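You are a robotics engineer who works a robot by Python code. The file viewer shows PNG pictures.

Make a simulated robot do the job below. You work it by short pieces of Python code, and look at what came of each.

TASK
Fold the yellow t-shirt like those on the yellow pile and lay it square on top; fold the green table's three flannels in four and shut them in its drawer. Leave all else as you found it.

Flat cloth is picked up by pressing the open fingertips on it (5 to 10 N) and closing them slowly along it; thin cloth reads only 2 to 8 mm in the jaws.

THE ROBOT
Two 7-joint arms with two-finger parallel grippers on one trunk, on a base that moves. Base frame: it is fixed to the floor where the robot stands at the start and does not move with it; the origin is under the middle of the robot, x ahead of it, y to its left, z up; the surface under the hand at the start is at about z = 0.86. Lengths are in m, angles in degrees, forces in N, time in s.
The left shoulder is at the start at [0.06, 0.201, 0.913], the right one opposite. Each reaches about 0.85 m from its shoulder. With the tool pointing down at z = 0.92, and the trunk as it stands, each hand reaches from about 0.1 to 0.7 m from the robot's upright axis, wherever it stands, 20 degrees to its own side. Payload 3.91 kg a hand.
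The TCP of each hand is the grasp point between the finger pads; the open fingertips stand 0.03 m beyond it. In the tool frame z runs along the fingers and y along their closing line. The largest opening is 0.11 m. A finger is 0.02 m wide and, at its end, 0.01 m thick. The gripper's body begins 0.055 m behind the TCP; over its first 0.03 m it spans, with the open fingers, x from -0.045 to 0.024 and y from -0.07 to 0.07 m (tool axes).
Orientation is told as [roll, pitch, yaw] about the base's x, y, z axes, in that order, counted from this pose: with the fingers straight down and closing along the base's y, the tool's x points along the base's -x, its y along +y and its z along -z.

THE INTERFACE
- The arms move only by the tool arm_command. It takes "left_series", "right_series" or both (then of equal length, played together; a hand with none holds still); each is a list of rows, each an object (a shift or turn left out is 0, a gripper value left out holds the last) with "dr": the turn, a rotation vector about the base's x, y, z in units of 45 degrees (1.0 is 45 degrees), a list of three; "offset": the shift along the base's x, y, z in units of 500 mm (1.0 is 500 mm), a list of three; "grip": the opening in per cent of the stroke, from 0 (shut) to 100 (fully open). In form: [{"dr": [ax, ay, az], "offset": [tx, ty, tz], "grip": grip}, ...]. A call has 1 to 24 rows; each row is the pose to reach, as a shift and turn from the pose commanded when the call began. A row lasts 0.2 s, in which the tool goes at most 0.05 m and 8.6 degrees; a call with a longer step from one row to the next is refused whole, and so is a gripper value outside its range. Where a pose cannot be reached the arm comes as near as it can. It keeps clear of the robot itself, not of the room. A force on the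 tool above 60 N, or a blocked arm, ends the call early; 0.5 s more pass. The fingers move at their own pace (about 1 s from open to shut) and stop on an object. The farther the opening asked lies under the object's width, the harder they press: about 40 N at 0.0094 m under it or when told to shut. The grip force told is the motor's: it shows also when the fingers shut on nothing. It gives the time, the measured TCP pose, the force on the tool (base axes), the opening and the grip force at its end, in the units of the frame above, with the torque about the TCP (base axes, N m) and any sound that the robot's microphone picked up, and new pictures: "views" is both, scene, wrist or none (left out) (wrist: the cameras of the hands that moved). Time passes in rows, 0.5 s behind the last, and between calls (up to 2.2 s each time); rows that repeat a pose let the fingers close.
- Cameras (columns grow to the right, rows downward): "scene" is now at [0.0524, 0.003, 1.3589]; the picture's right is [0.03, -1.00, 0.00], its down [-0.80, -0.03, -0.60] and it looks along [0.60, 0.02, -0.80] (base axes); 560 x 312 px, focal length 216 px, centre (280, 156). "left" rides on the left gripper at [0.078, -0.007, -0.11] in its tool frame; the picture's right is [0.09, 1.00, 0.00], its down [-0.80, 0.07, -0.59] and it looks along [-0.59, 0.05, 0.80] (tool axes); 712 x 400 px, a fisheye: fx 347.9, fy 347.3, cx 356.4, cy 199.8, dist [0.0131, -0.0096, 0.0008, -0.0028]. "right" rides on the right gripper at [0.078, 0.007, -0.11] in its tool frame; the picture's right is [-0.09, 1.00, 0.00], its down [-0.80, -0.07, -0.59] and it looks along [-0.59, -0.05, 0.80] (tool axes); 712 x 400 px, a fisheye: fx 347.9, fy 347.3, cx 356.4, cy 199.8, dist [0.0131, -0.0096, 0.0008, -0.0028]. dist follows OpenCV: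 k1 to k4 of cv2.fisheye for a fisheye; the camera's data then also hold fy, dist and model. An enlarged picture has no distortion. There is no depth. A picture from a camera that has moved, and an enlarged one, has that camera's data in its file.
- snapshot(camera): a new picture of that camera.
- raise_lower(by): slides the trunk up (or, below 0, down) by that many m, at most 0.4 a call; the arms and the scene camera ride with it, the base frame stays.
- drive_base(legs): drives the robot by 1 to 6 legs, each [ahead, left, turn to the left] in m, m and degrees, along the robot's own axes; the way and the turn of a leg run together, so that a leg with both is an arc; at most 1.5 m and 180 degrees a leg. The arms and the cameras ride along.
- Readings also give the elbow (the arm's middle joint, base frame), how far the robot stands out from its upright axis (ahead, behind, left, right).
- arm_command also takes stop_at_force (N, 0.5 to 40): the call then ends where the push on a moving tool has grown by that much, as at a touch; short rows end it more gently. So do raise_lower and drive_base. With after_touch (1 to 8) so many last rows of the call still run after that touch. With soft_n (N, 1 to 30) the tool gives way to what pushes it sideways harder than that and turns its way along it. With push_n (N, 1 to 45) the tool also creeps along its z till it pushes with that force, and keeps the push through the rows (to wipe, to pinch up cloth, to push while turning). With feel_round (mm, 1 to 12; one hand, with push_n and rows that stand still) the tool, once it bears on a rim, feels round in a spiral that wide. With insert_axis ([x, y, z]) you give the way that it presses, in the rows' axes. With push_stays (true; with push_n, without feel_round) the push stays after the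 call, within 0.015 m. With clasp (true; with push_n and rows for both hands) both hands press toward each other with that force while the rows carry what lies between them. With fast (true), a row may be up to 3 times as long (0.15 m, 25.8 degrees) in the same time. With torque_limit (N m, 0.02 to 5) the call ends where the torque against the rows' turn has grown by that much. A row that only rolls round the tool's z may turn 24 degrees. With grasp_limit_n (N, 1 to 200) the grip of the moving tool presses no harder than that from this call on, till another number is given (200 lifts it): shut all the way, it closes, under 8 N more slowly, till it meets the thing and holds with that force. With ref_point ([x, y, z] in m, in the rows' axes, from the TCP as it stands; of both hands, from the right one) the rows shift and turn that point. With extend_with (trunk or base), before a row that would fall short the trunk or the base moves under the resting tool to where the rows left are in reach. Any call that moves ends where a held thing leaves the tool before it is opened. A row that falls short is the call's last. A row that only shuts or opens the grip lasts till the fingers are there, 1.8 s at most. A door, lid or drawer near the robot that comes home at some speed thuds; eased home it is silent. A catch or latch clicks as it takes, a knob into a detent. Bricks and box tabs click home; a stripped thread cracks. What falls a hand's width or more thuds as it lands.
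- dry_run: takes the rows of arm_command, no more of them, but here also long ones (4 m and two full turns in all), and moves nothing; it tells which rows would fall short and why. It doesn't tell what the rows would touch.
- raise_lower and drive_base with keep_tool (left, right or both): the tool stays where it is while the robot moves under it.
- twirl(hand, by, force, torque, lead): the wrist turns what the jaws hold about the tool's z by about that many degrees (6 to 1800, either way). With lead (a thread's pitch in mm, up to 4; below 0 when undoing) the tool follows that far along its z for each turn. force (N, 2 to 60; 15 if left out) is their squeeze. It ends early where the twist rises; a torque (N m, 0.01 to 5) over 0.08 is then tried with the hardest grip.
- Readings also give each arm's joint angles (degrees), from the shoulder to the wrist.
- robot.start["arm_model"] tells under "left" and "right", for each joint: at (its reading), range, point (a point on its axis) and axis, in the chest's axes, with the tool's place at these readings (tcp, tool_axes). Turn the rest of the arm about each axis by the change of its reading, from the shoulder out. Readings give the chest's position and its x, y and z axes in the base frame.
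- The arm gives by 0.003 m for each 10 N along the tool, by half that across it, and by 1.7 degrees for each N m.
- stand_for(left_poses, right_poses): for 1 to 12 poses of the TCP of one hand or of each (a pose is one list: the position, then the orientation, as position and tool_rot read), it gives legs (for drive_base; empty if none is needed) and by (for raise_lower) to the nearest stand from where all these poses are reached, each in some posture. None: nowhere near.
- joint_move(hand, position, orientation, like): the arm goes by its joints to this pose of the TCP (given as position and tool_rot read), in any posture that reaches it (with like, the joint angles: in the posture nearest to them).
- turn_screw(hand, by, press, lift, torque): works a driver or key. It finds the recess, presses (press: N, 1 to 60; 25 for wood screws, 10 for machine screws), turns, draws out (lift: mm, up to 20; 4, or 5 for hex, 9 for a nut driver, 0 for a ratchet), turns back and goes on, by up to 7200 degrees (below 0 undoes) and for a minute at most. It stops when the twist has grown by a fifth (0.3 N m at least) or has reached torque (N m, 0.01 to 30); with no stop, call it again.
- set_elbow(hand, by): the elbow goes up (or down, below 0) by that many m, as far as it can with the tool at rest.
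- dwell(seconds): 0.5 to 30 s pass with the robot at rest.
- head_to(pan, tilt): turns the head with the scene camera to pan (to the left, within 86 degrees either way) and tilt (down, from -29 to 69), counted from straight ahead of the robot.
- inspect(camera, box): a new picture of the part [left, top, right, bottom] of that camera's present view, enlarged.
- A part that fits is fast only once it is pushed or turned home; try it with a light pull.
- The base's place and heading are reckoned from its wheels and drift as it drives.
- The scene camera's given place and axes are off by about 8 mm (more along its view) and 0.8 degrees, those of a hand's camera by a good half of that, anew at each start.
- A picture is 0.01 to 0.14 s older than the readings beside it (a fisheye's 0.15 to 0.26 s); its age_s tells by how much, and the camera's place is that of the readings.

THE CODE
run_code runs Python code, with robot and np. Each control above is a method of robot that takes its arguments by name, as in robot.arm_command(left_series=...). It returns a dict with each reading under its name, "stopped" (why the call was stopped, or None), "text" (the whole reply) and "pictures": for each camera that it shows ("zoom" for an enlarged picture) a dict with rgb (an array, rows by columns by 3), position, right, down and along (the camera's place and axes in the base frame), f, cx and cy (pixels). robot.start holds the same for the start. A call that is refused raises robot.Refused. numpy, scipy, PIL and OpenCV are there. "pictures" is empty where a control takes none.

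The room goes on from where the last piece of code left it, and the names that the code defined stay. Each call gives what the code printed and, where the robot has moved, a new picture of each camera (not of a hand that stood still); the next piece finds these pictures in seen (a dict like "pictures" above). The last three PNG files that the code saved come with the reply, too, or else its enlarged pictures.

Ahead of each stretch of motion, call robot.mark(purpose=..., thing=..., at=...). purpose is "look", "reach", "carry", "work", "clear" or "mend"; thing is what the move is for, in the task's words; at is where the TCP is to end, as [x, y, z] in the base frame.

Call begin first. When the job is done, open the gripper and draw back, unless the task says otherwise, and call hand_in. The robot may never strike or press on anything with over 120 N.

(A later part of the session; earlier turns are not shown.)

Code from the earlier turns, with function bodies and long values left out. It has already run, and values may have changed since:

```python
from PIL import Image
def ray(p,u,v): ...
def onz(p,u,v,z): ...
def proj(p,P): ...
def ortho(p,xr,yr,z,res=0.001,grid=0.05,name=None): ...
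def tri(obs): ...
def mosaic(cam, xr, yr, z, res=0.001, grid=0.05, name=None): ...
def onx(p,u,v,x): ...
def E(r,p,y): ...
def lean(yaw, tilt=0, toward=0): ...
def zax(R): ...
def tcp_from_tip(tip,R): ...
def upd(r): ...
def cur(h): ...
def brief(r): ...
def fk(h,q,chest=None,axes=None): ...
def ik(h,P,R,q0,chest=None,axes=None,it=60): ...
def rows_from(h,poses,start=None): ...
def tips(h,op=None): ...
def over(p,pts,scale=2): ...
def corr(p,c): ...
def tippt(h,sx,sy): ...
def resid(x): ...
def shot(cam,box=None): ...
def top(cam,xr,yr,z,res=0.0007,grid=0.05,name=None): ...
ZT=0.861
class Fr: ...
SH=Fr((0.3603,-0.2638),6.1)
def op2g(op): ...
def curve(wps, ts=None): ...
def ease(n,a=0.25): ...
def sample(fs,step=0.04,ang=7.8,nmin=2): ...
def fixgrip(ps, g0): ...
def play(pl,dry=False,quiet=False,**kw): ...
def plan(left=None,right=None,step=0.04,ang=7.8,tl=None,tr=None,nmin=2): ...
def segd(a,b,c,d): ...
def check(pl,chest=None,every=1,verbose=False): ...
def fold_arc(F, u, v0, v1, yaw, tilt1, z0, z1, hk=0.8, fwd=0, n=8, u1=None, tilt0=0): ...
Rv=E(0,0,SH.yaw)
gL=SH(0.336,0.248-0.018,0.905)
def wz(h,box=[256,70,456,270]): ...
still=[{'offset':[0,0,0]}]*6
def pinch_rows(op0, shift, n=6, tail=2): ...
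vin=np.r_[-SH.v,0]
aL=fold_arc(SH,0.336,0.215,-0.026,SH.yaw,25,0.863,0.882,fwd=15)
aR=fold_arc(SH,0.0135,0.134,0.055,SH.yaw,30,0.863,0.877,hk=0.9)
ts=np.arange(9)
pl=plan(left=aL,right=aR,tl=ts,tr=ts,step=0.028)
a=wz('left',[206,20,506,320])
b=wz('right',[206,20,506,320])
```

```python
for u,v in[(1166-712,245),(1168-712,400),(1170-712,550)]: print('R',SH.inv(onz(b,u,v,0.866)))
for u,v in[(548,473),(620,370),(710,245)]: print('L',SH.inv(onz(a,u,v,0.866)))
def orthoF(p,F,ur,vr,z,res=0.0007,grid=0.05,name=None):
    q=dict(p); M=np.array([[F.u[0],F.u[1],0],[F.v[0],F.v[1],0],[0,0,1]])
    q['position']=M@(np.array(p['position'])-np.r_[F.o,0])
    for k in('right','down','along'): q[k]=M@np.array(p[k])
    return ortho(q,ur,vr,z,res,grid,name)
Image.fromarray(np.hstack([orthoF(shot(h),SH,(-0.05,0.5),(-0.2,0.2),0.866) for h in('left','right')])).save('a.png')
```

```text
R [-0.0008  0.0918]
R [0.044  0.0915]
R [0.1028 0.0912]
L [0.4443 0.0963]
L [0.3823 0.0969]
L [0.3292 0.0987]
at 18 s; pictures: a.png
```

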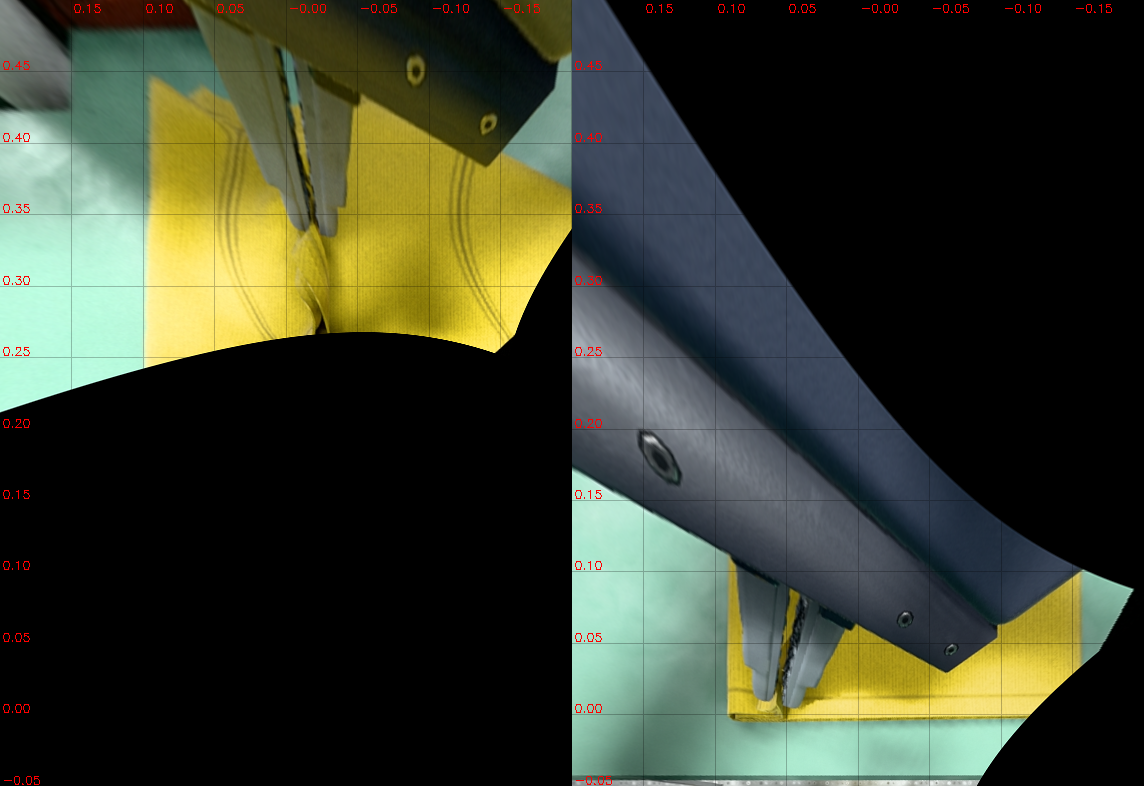

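```python
def tipof(h): p,R=cur(h); return p+0.03*zax(R)
def W(tip,R,op=None): return (tcp_from_tip(tip,R),R,None if op is None else op2g(op))
RL=cur('left')[1];RR=cur('right')[1]
tL=tipof('left');tR=tipof('right')
up=np.array([0,0,1.])
rel={'left':[W(tL+up*0.001,RL,0.024),W(tL+up*0.002,RL),W(tL+up*0.002+vin*0.004,RL),W(tL+up*0.002+vin*0.014,RL),W(tL+up*0.003+vin*0.026,RL),W(tL+up*0.008+vin*0.036,RL),W(tL+up*0.025+vin*0.04,RL)],
     'right':[W(tR+up*0.001,RR,0.022),W(tR+up*0.002,RR),W(tR+up*0.002+vin*0.004,RR),W(tR+up*0.002+vin*0.016,RR),W(tR+up*0.002+vin*0.03,RR),W(tR+up*0.006+vin*0.045,RR),W(tR+up*0.02+vin*0.06,RR)]}
fl=curve([rel['left'][-1][:2],W(SH(0.31,-0.03,0.95),lean(SH.yaw,12,60)),W(SH(0.14,0.15,0.96),Rv)]); fr_=curve([rel['right'][-1][:2],W(SH(0.03,-0.09,0.94),lean(SH.yaw,15,96)),W(SH(0.17,-0.27,0.96),Rv)])
s2=sample({'left':fl,'right':fr_},step=0.045)
pl={h:rel[h]+s2[h] for h in rel}
check(pl); play(pl,dry=True)
robot.mark(purpose='clear',thing='yellow t-shirt',at=list(map(float,pl['left'][-1][0])))
r=play(pl)
def topF(F,ur,vr,z,res=0.0006,name='a.png',grid=0.05):
    p=shot('scene'); C=np.array([F(u,v,z) for u in ur for v in vr]); uv=proj(p,C); H,Wd=p['rgb'].shape[:2]
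    q=shot('scene',[max(0,uv[:,0].min()-2),max(0,uv[:,1].min()-2),min(Wd,uv[:,0].max()+2),min(H,uv[:,1].max()+2)])
    orthoF(q,F,ur,vr,z,res,grid,name); return q
q=topF(SH,(-0.04,0.5),(-0.3,0.2),0.866)
```

```text
n 19 L err/top/ext [0.0274 1.195  0.6498] R [0.0002 1.195  0.4821] arm gap 0.09275935114172346
dry: left hand would fall short: row 7, 8 (row 7: the arm would meet the other arm; short by 0.015 m and 0.0 degrees; another posture of the arm reaches the last pose; with extend_with the robot looks for a place from which the rows are in reach)
t 20.9 stopped None base [0.0949, -0.2616, 5.2] chest z 0.9128
  left [0.6955, -0.3053, 0.9147] [24.7, -14.7, 6.3] F [0.0, 0.2, -0.2] open 0.0241 gf 0.0 elb [0.412, -0.213, 1.026] q [-38.3, 82.5, 32.7, 9.6, -76.4, 108.1, 38.2]
  right [0.3756, -0.2841, 0.9212] [30.1, 0.4, 5.9] F [-0.7, 0.0, -0.1] open 0.0218 gf 0.0 elb [0.176, -0.575, 1.23] q [-10.4, -0.9, 16.9, 126.4, 12.1, 51.1, 19.4]
  > left hand out of reach, approached as far as the arm can: row 7 (row 7: the arm would meet the other arm; short by 0.015 m and 0.0 degrees)
  > left joints allow a turn about the tool's z of: [210.0, -130.0]
  > right joints allow a turn about the tool's z of: [90.0, -190.0]
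at 21 s; pictures: scene, right, left, a.png
```

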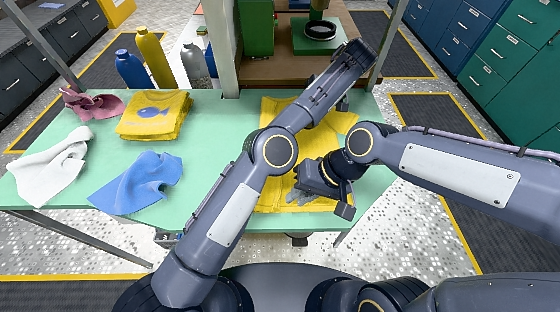

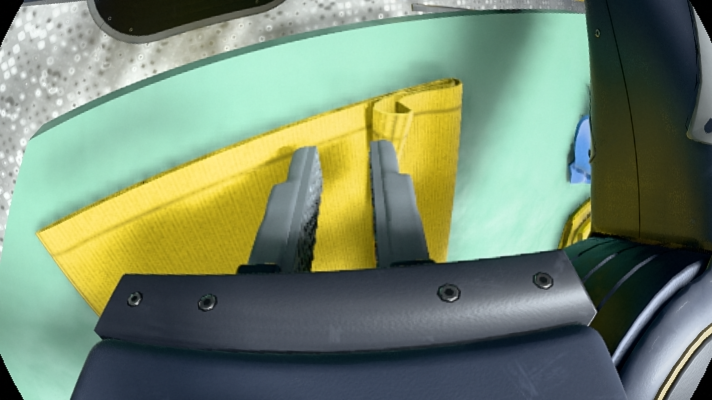

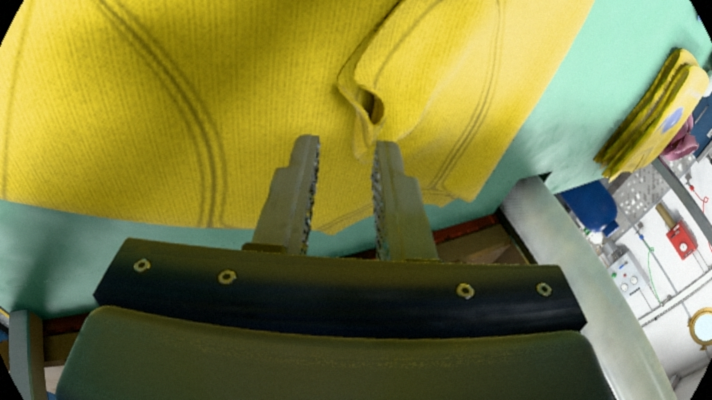

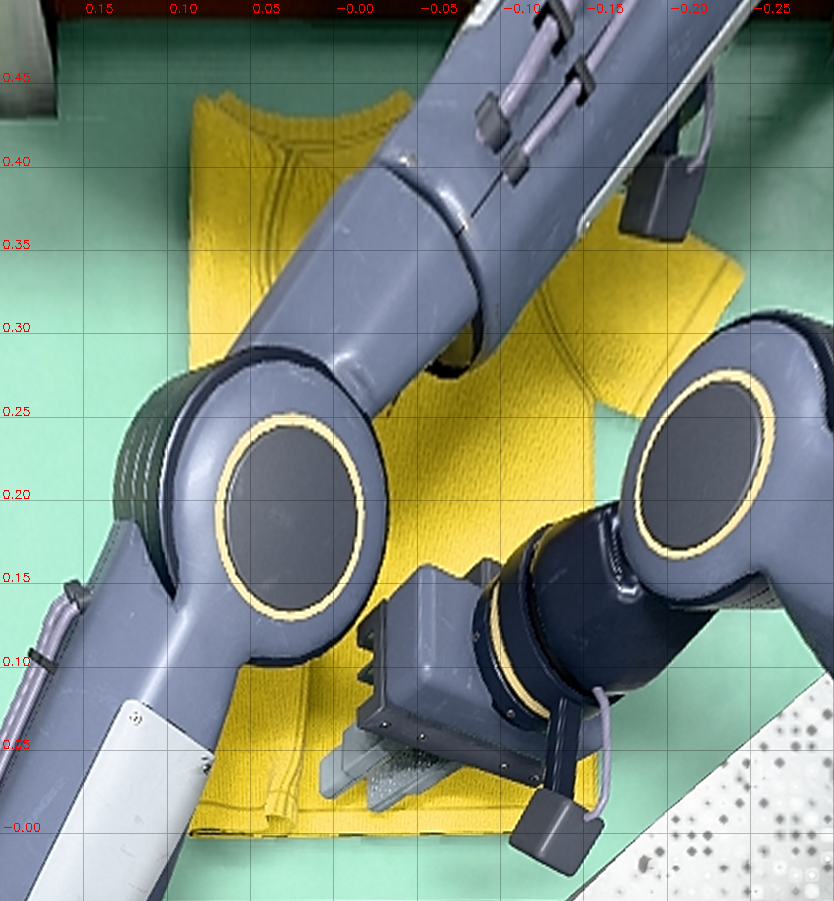

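```python
def go(pl,**kw):
    t=play(pl,dry=True)
    if 'every row is in reach' not in t: print('NOT RUN'); return None
    return play(pl,**kw)
pl=plan(left=[W(SH(0.31,-0.035,0.93),lean(SH.yaw,18,65)),W(SH(0.14,0.15,0.96),Rv)],right=[W(SH(0.03,-0.10,0.93),lean(SH.yaw,18,96)),W(SH(0.17,-0.27,0.96),Rv)],step=0.045)
check(pl)
r=go(pl)
q=topF(SH,(-0.04,0.5),(-0.3,0.2),0.866)
```

```text
n 11 L err/top/ext [0.0002 1.195  0.6453] R [0.     1.195  0.4823] arm gap 0.13496493600566736
dry: every row is in reach
t 23.8 stopped None base [0.0949, -0.2616, 5.2] chest z 0.9124
  left [0.4831, -0.0992, 0.9906] [0.3, -0.4, 6.2] F [-0.1, -0.2, 0.3] open 0.0241 gf 0.0 elb [0.245, 0.105, 1.187] q [21.2, 23.5, 63.4, 92.6, -36.0, 91.6, 47.4]
  right [0.5588, -0.5141, 0.9887] [0.2, 0.3, 6.3] F [0.0, -0.1, 0.1] open 0.0218 gf 0.1 elb [0.252, -0.567, 1.222] q [1.8, 12.1, 4.4, 84.2, -20.9, 85.1, 3.4]
  > left joints allow a turn about the tool's z of: [240.0, -130.0]
  > right joints allow a turn about the tool's z of: [170.0, -180.0]
at 24 s; pictures: scene, right, left, a.png
```

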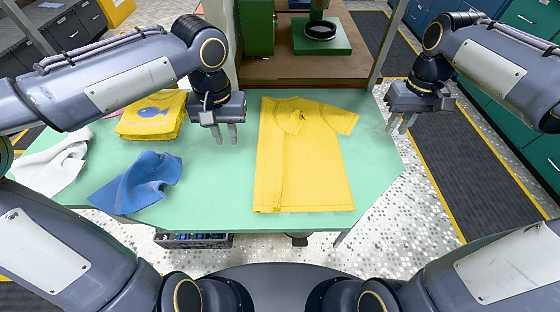

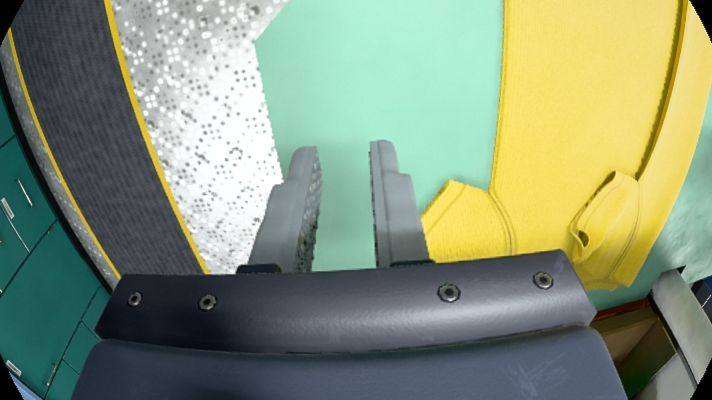

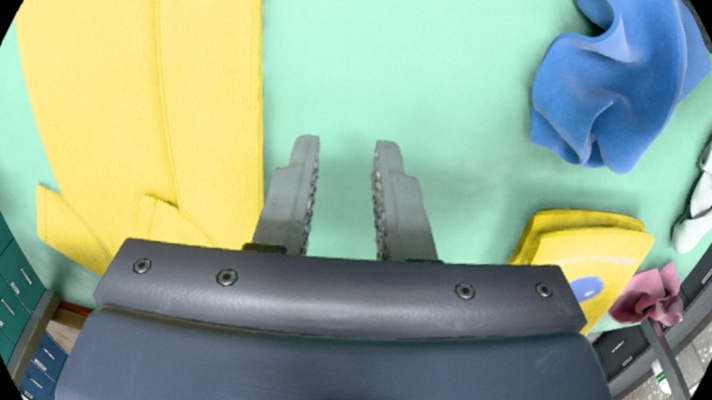

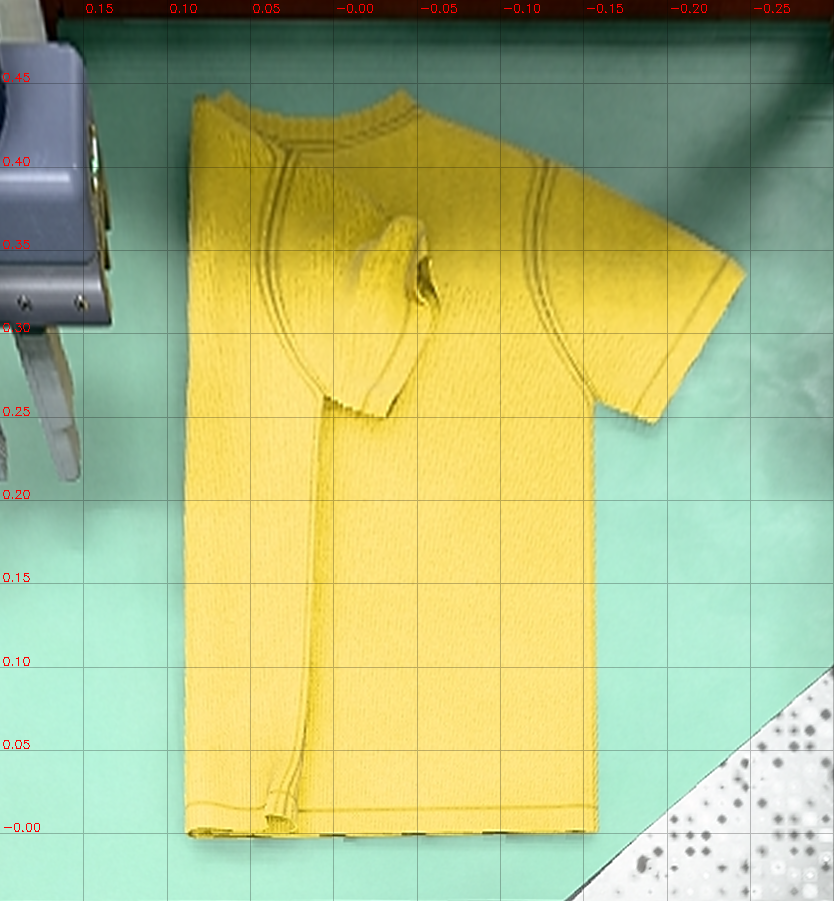

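```python
def fold_arc2(F,u,v0,v1,yaw,tilt1,z0,z1,H,fwd=0,n=8,u1=None,tilt0=0,fwd0=0):
    out=[];sg=np.sign(v1-v0); u1=u if u1 is None else u1
    for k in range(1,n+1):
        s=k/n; w=0.55*s+0.45*(1-np.cos(np.pi*s))/2
        tip=F(u+(u1-u)*s,v0+(v1-v0)*w,z0+(z1-z0)*s+H*np.sin(np.pi*s))
        R=lean(0,fwd0+(fwd-fwd0)*s,F.yaw)*lean(yaw,tilt0+(tilt1-tilt0)*s,F.yaw-sg*90)
        out.append((tcp_from_tip(tip,R),R))
    return out
gL=SH(0.014,-0.161+0.013,0.902); gR=SH(0.334,-0.244+0.014,0.902)
pl=plan(left=[(SH(0.04,-0.09,0.95),Rv,op2g(0.0275)),(gL,Rv,op2g(0.0275))],right=[(SH(0.31,-0.24,0.945),Rv,op2g(0.028)),(gR,Rv,op2g(0.028))],step=0.045)
aL=fold_arc2(SH,0.014,-0.136,-0.046,SH.yaw,30,0.863,0.877,0.033); aR=fold_arc2(SH,0.334,-0.217,0.035,SH.yaw,25,0.863,0.886,0.085,fwd=12)
full={'left':pl['left']+aL,'right':pl['right']+aR}
check(full); t=play(full,dry=True)
```

```text
n 19 L err/top/ext [0.0002 1.1955 0.4761] R [0.0002 1.1936 0.614 ] arm gap 0.10085740798961583
dry: every row is in reach
at 24 s; pictures: scene
```

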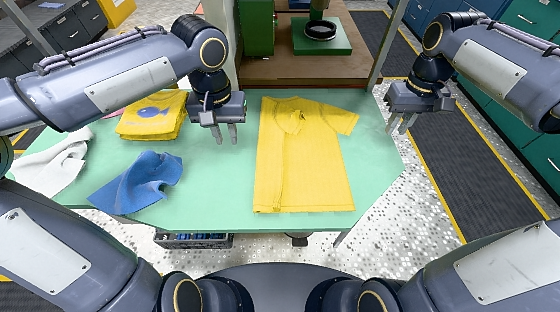

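```python
robot.mark(purpose='reach',thing='yellow t-shirt: right sleeve and hem corner',at=list(map(float,gR)))
r=go(pl)
def both(box=[256,70,456,270],name='a.png'):
    a=wz('left',box);b=wz('right',box); Image.fromarray(np.hstack([a['rgb'],b['rgb']])).save(name); return a,b
a,b=both()
```

```text
dry: every row is in reach
t 26.5 stopped None base [0.0949, -0.2616, 5.2] chest z 0.9124
  left [0.39, -0.4089, 0.9023] [0.0, 0.3, 6.3] F [0.1, 0.6, 0.4] open 0.0279 gf 0.0 elb [0.373, -0.099, 1.148] q [-30.9, 53.7, 51.6, 86.2, -44.3, 82.5, 93.3]
  right [0.7167, -0.4576, 0.902] [-0.3, -0.1, 6.3] F [0.0, -0.3, 0.0] open 0.0258 gf 0.1 elb [0.41, -0.518, 1.144] q [-0.8, 43.6, 3.7, 54.6, -23.1, 83.4, 5.3]
  > left joints allow a turn about the tool's z of: [280.0, 0.0]
  > right joints allow a turn about the tool's z of: [0.0, -190.0]
at 27 s; pictures: scene, right, left, a.png
```

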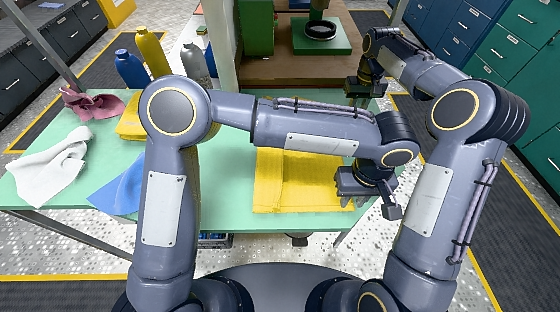

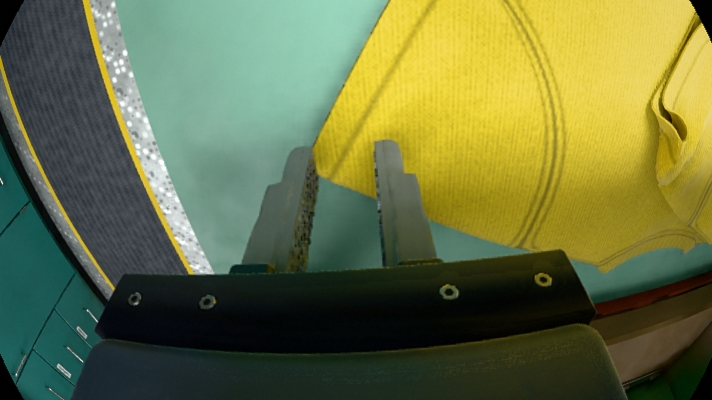

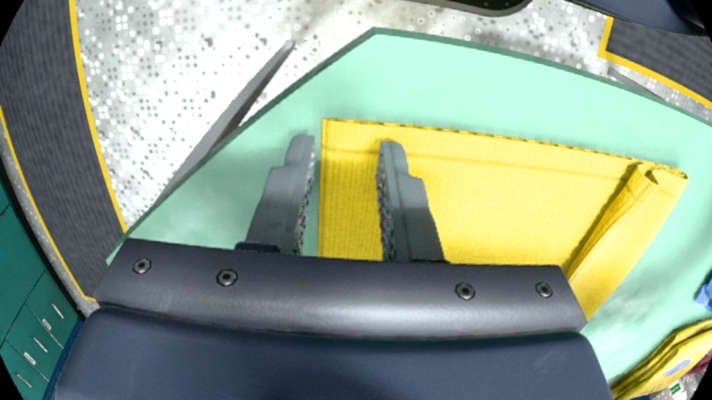

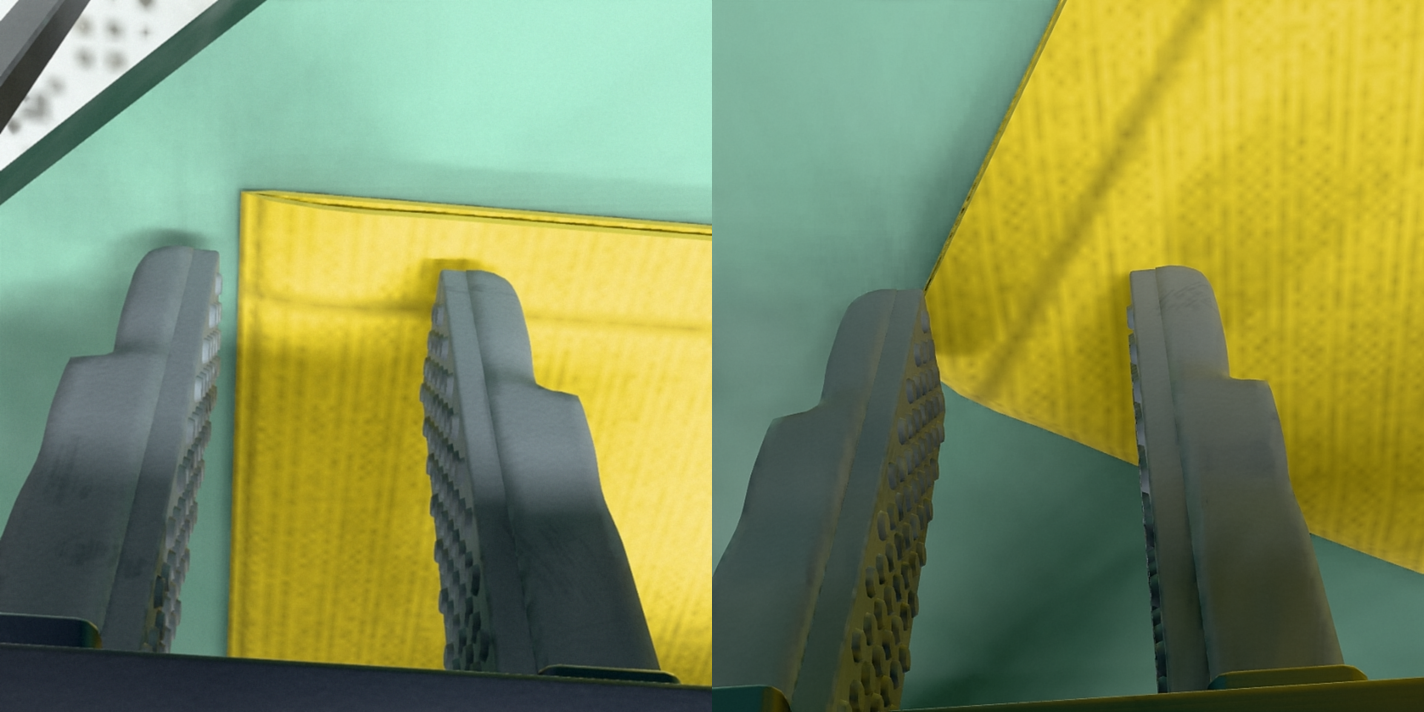

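```python
robot.mark(purpose='work',thing='yellow t-shirt: pinch right sleeve and hem corner',at=list(map(float,gR-[0,0,0.01])))
vin=np.r_[SH.v,0]
st=[{'offset':[0,0,0]}]*4
r=brief(robot.arm_command(left_series=st+pinch_rows(0.028,vin,5),right_series=st+pinch_rows(0.026,vin,5),push_n=7))
a,b=both()
```

```text
t 29.5 stopped None base [0.095, -0.2616, 5.2] chest z 0.9124
  left [0.3889, -0.3982, 0.8922] [-0.1, 0.4, 6.2] F [0.3, -1.5, 6.6] open 0.0048 gf 10.3 elb [0.373, -0.09, 1.15] q [-29.2, 52.8, 51.1, 89.3, -44.3, 80.3, 93.4]
  right [0.7156, -0.4482, 0.8932] [-0.2, -0.4, 6.1] F [0.1, -1.7, 6.8] open 0.0017 gf 39.7 elb [0.411, -0.516, 1.143] q [-1.4, 43.9, 3.6, 56.4, -23.1, 81.4, 6.8]
  > left joints allow a turn about the tool's z of: [280.0, 0.0]
  > right joints allow a turn about the tool's z of: [40.0, -190.0]
at 30 s; pictures: scene, right, left, a.png
```

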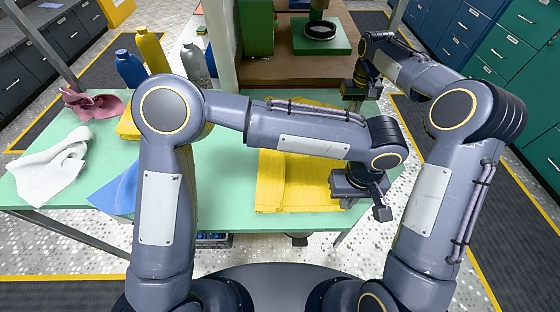

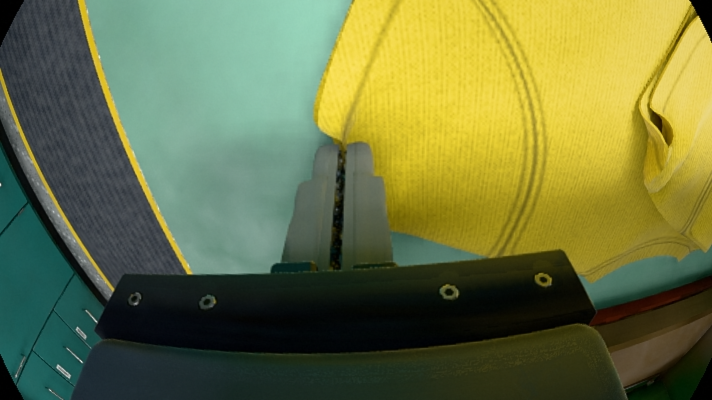

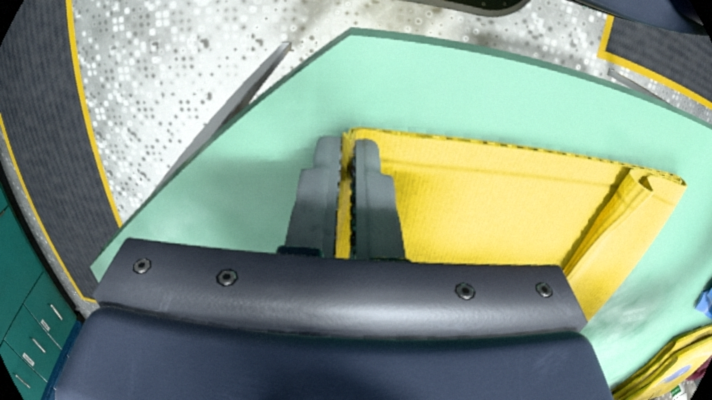

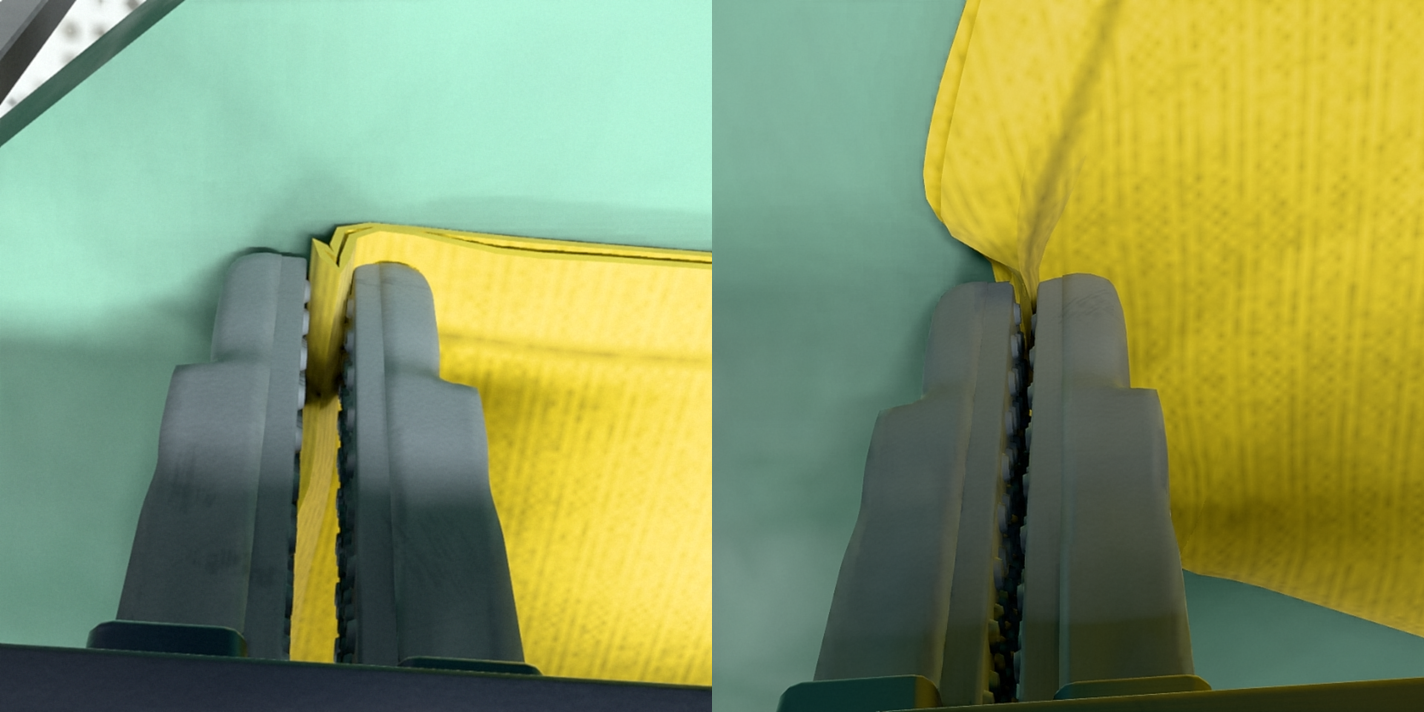

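```python
pL=shot('left'); q=shot('scene',[240,170,380,225])
print(SH.inv(onz(pL,686,184,0.866)), SH.inv(onz(shot('scene'),256,211.5,0.865)))
for h in('left','right'): print(h,SH.inv(cur(h)[0]))
q=topF(SH,(-0.04,0.5),(-0.3,0.2),0.866)
```

```text
[0.0009 0.09  ] [0.0014 0.0807]
left [ 0.0142 -0.1367]
right [ 0.3337 -0.2211]
at 30 s; pictures: a.png
```

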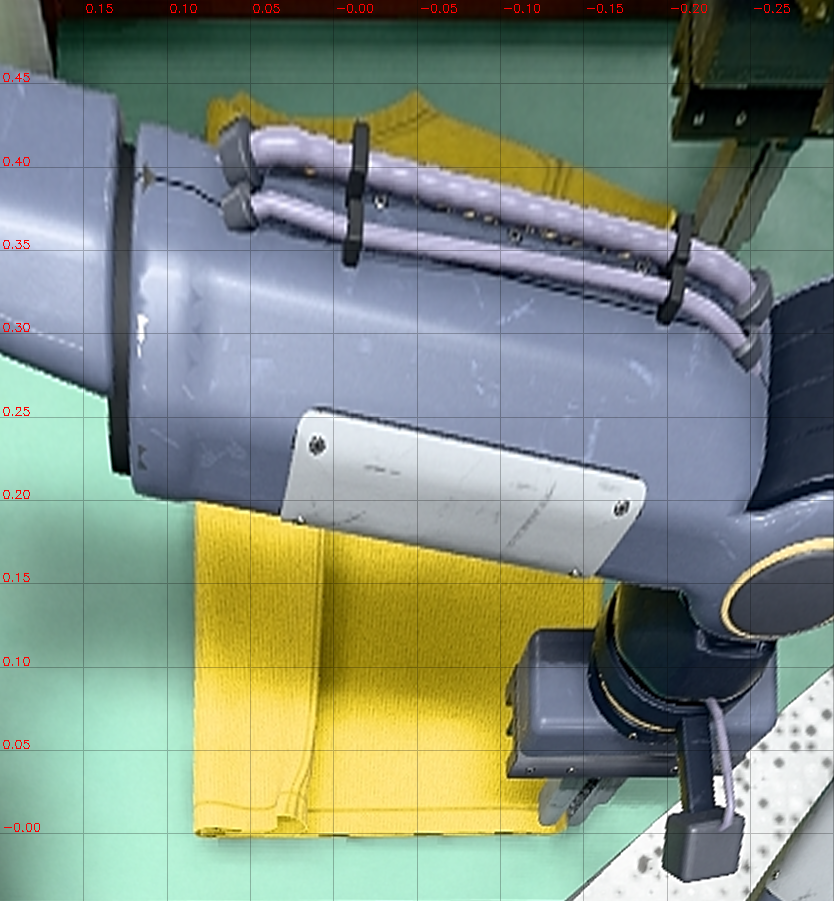

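```python
aL=fold_arc2(SH,0.014,-0.1367,-0.058,SH.yaw,30,0.863,0.876,0.03); aR=fold_arc2(SH,0.334,-0.221,0.026,SH.yaw,25,0.863,0.888,0.085,fwd=12)
pl=plan(left=aL,right=aR,tl=ts,tr=ts,step=0.028)
check(pl)
robot.mark(purpose='work',thing='yellow t-shirt: fold the right side in',at=list(map(float,aR[-1][0])))
r=go(pl)
a,b=both([206,20,506,320],'b.png')
Image.fromarray(np.hstack([orthoF(shot(h),SH,(-0.05,0.5),(-0.2,0.2),0.866) for h in('left','right')])).save('a.png')
```

```text
n 16 L err/top/ext [0.0002 1.1735 0.4617] R [0.0001 1.1887 0.611 ] arm gap 0.11013229083754955
dry: every row is in reach
t 34.0 stopped None base [0.095, -0.2616, 5.2] chest z 0.9125
  left [0.3794, -0.3045, 0.8991] [-29.8, 0.0, 6.2] F [0.1, 0.1, 0.0] open 0.0048 gf 10.9 elb [0.303, 0.0881, 1.167] q [10.9, 33.1, 69.9, 121.2, -38.5, 43.8, 81.8]
  right [0.6822, -0.1896, 0.9121] [-25.2, -11.8, 6.2] F [0.3, 0.1, -0.2] open 0.0017 gf 40.2 elb [0.4, -0.315, 1.115] q [-37.3, 64.1, -5.2, 41.3, -38.8, 92.2, 38.5]
  > left joints allow a turn about the tool's z of: [240.0, -30.0]
  > right joints allow a turn about the tool's z of: [80.0, -210.0]
at 34 s; pictures: scene, right, left, b.png, a.png
```

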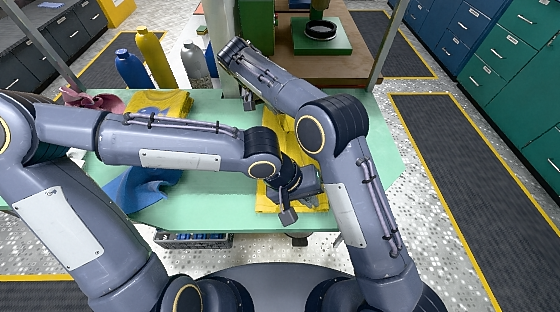

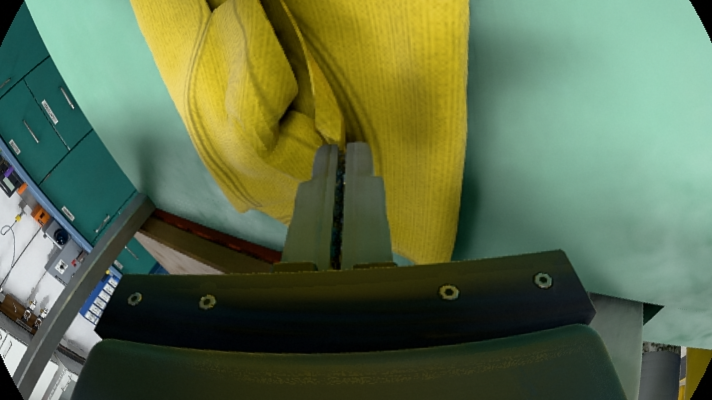

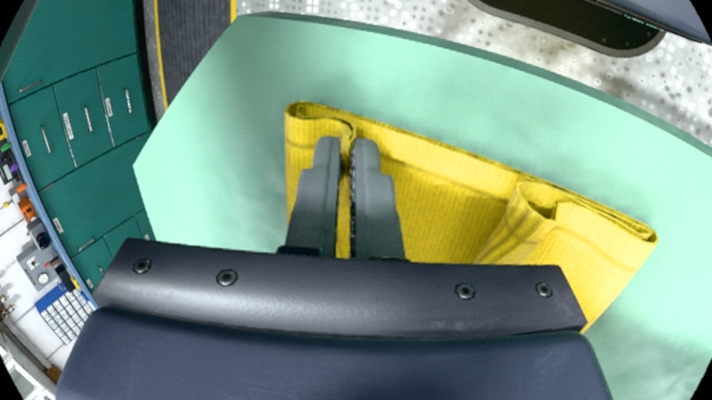

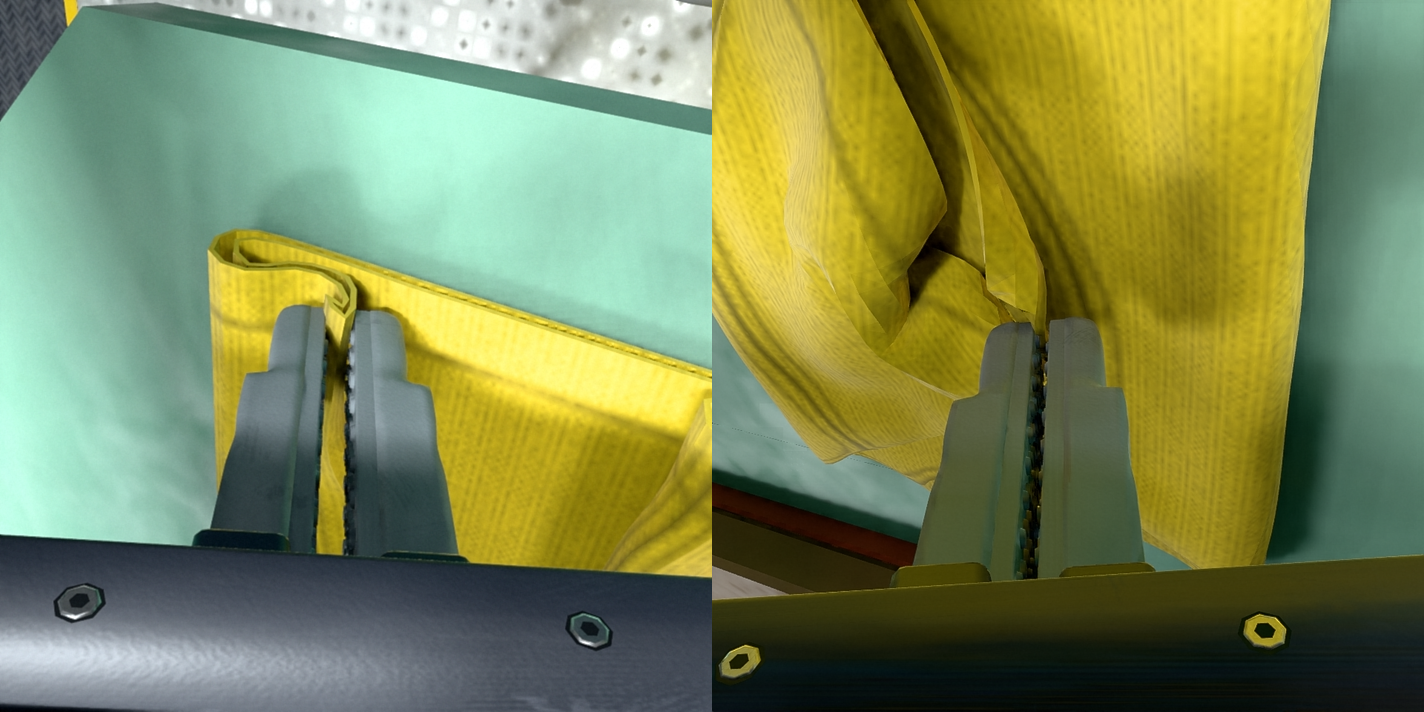

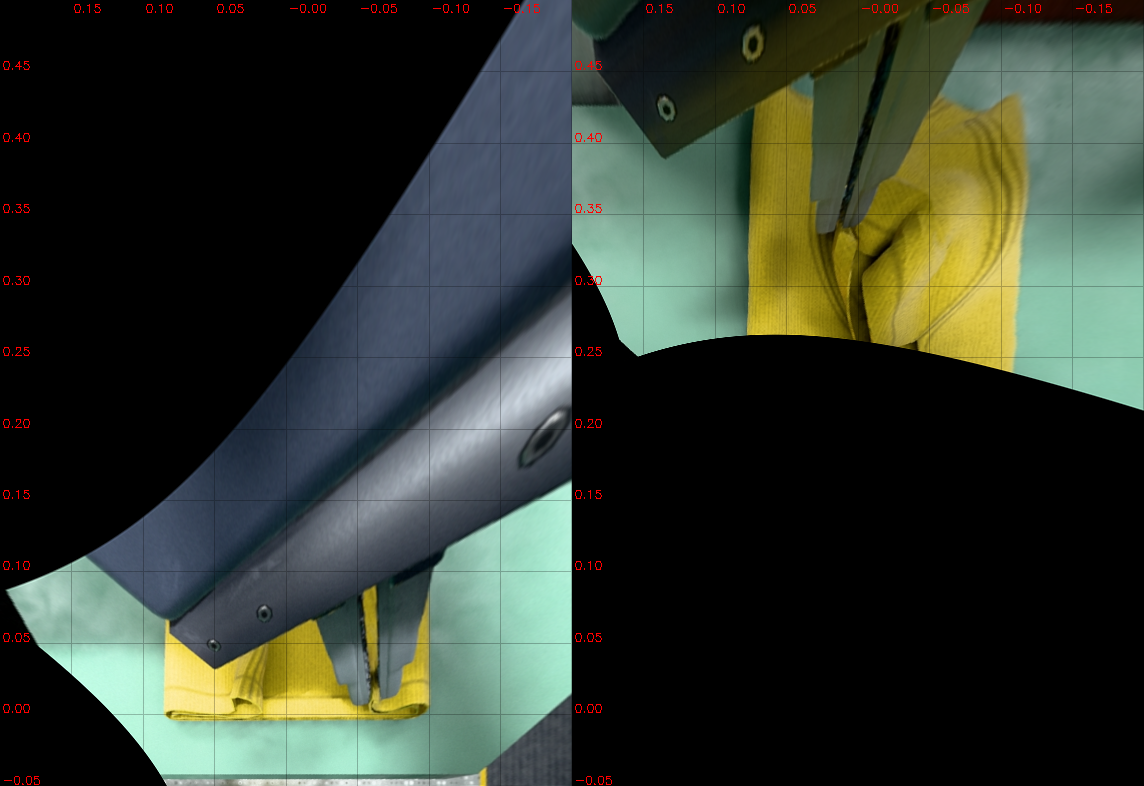

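```python
RL=cur('left')[1];RR=cur('right')[1]; tL=tipof('left');tR=tipof('right')
tL2=tL+vin*0.009; tR2=tR+vin*0.018
RR2=lean(0,14,SH.yaw)*lean(SH.yaw,18,SH.yaw-90)
rel={'left':[W(tL+vin*0.003,RL),W(tL+vin*0.007,RL),W(tL2,RL),W(tL2+up*0.001,RL,0.022),W(tL2+up*0.001,RL),W(tL2+up*0.001+vin*0.005,RL),W(tL2+up*0.001+vin*0.017,RL),W(tL2+up*0.004+vin*0.03,RL),W(tL2+up*0.02+vin*0.045,RL)],
     'right':[W(tR+vin*0.006,RR),W(tR+vin*0.013,RR),W(tR2,RR),W(tR2+up*0.0,RR,0.022),W(tR2,RR),W(tR2+vin*0.004,RR),W(tR2+vin*0.012,RR2),W(tR2+up*0.008+vin*0.018,RR2),W(tR2+up*0.025+vin*0.018,RR2)]}
fl=curve([rel['left'][-1][:2],W(SH(0.03,0.07,0.935),lean(SH.yaw,15,-84)),W(SH(0.17,0.18,0.96),Rv)]); fr_=curve([rel['right'][-1][:2],W(SH(0.32,0.02,0.945),lean(SH.yaw,14,-50)),W(SH(0.22,-0.2,0.96),Rv)])
s2=sample({'left':fl,'right':fr_},step=0.045)
pl={h:rel[h]+s2[h] for h in rel}
check(pl)
robot.mark(purpose='clear',thing='yellow t-shirt',at=list(map(float,pl['right'][-1][0])))
r=go(pl)
q=topF(SH,(-0.04,0.5),(-0.25,0.25),0.866)
```

```text
n 19 L err/top/ext [0.0002 1.195  0.47  ] R [0.0002 1.195  0.6205] arm gap 0.10146116088867249
dry: every row is in reach
t 38.9 stopped None base [0.095, -0.2616, 5.2] chest z 0.9127
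  left [0.5098, -0.067, 0.9895] [-0.2, -0.1, 5.9] F [-0.2, 0.0, 0.1] open 0.0218 gf 0.1 elb [0.276, 0.138, 1.149] q [29.6, 32.7, 75.4, 88.0, -45.4, 98.2, 47.5]
  right [0.6006, -0.4392, 0.9898] [0.3, 0.2, 6.0] F [-0.1, -0.1, 0.1] open 0.0218 gf 0.1 elb [0.303, -0.537, 1.214] q [-8.3, 21.9, 2.9, 75.6, -20.5, 86.8, 12.1]
  > left joints allow a turn about the tool's z of: [230.0, -140.0]
  > right joints allow a turn about the tool's z of: [170.0, -200.0]
at 39 s; pictures: scene, right, left, a.png
```

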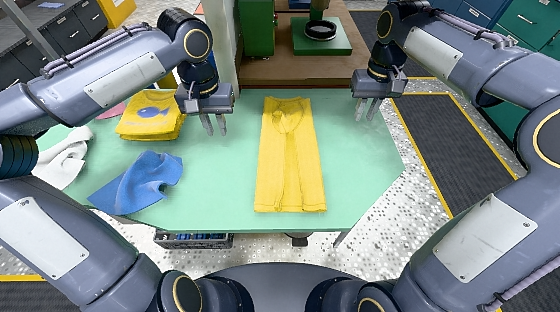

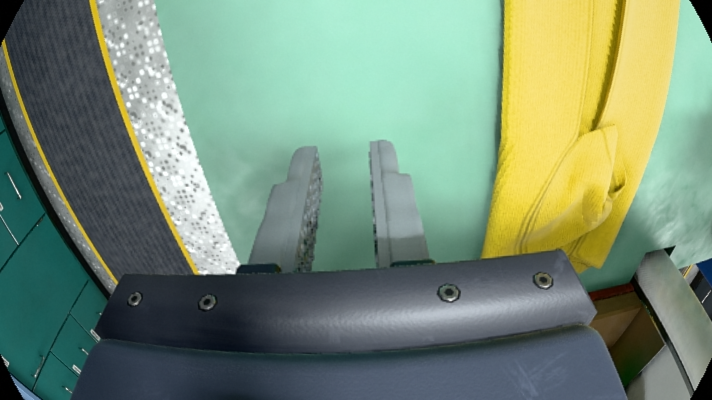

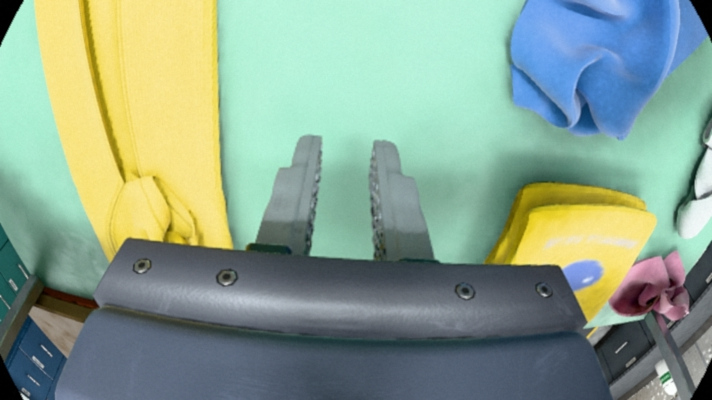

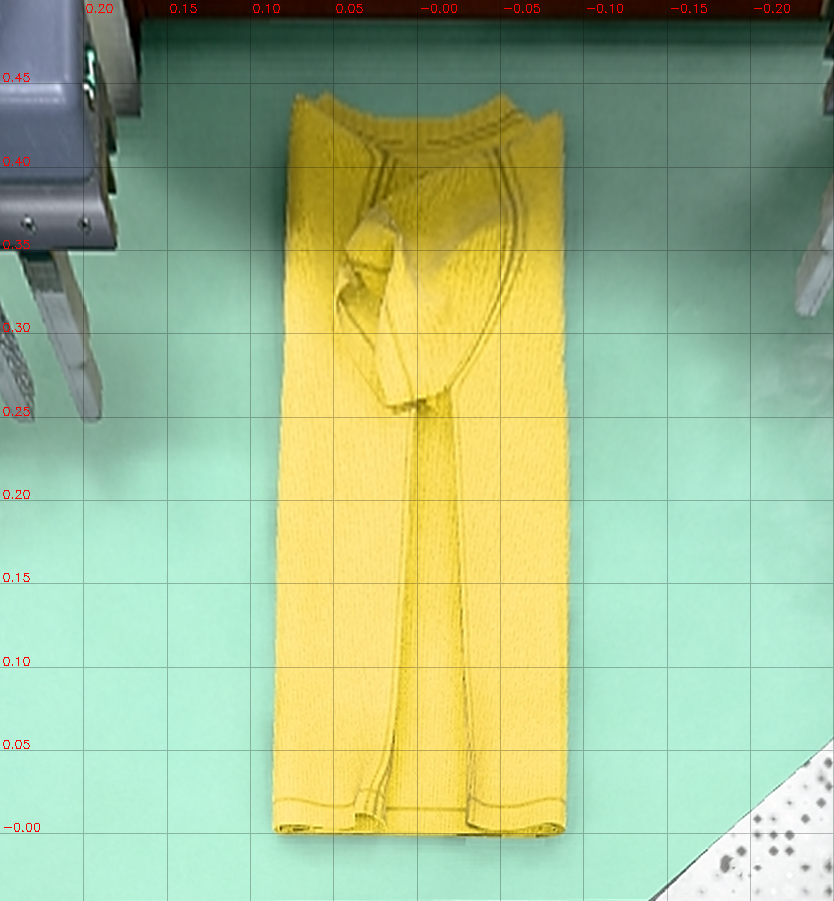

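```python
a=shot('right',[480,100,680,290]); b=shot('left',[80,150,240,260]); c=shot('scene',[240,88,335,150])
```

```text
at 39 s; pictures: 089_zoom.png, 090_zoom.png, 091_zoom.png
```

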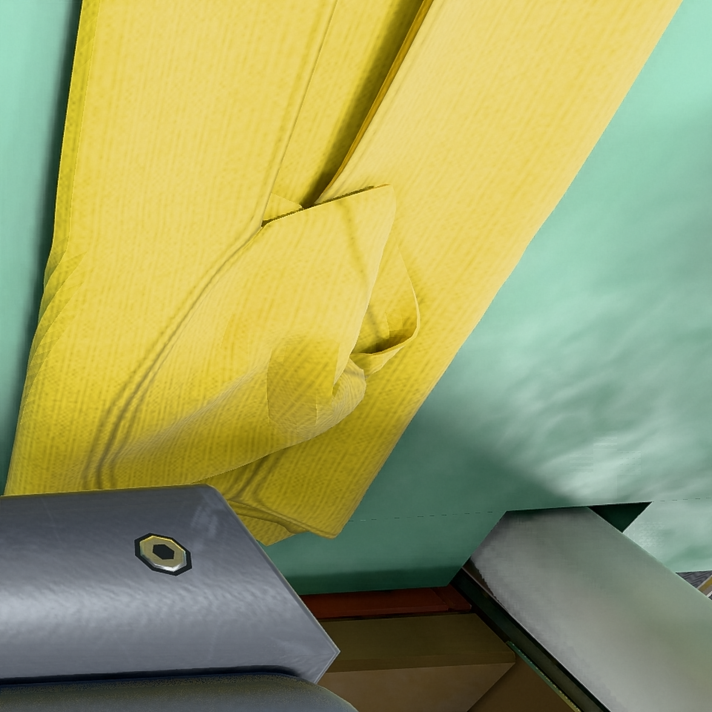

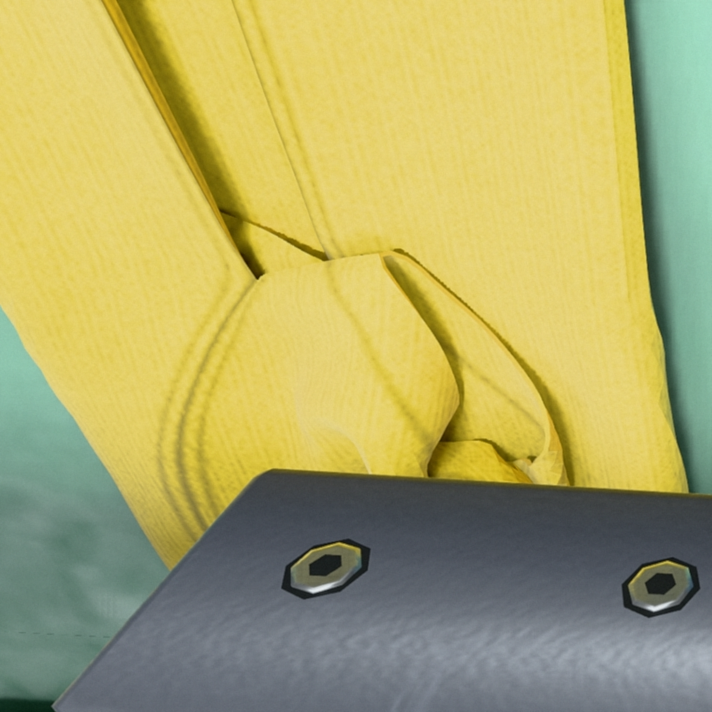

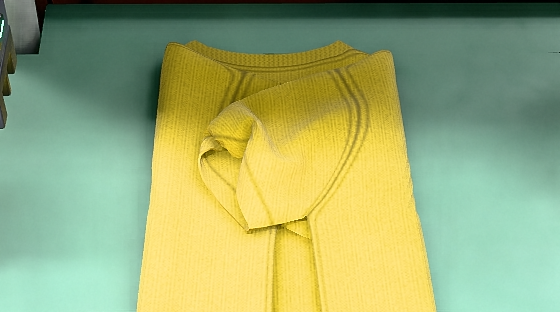

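```python
def T(*ob):
    X,e=tri(list(ob)); print(SH.inv(X),round(X[2],4),e); return X
T((a,391,185),(b,381,255),(c,250,229))
T((a,262,224),(b,258,279),(c,308,217))
T((a,336,395),(c,253,125))
T((a,333,540),(c,166,42))
T((b,457,400),(c,245,160))
print('post',onz(a,505,511,ZT),SH.inv(onz(a,505,511,ZT)),onz(a,590,505,ZT),onz(a,452,585,ZT),onz(c,40,53,ZT))
```

```text
[0.2463 0.0167] 0.877 [array([0.9, 1.4]), array([ 0.7, -1.1]), array([0.5, 0.4])]
[ 0.2582 -0.019 ] 0.8746 [array([0.7, 2.5]), array([-0.2, -1.9]), array([0.2, 0.7])]
[0.3182 0.0143] 0.8964 [array([-0. ,  0.1]), array([0. , 0.2])]
[0.4336 0.0744] 0.8723 [array([0.3, 1.2]), array([0. , 0.9])]
[0.2995 0.0202] 0.8776 [array([-5.6, 16.8]), array([-1.2,  7.7])]
post [ 0.7735 -0.0555  0.861 ] [0.433  0.1632] [ 0.7689 -0.0164  0.861 ] [ 0.8317 -0.0458  0.861 ] [ 0.7774 -0.0519  0.861 ]
at 39 s; pictures: none, as the robot has not moved
```

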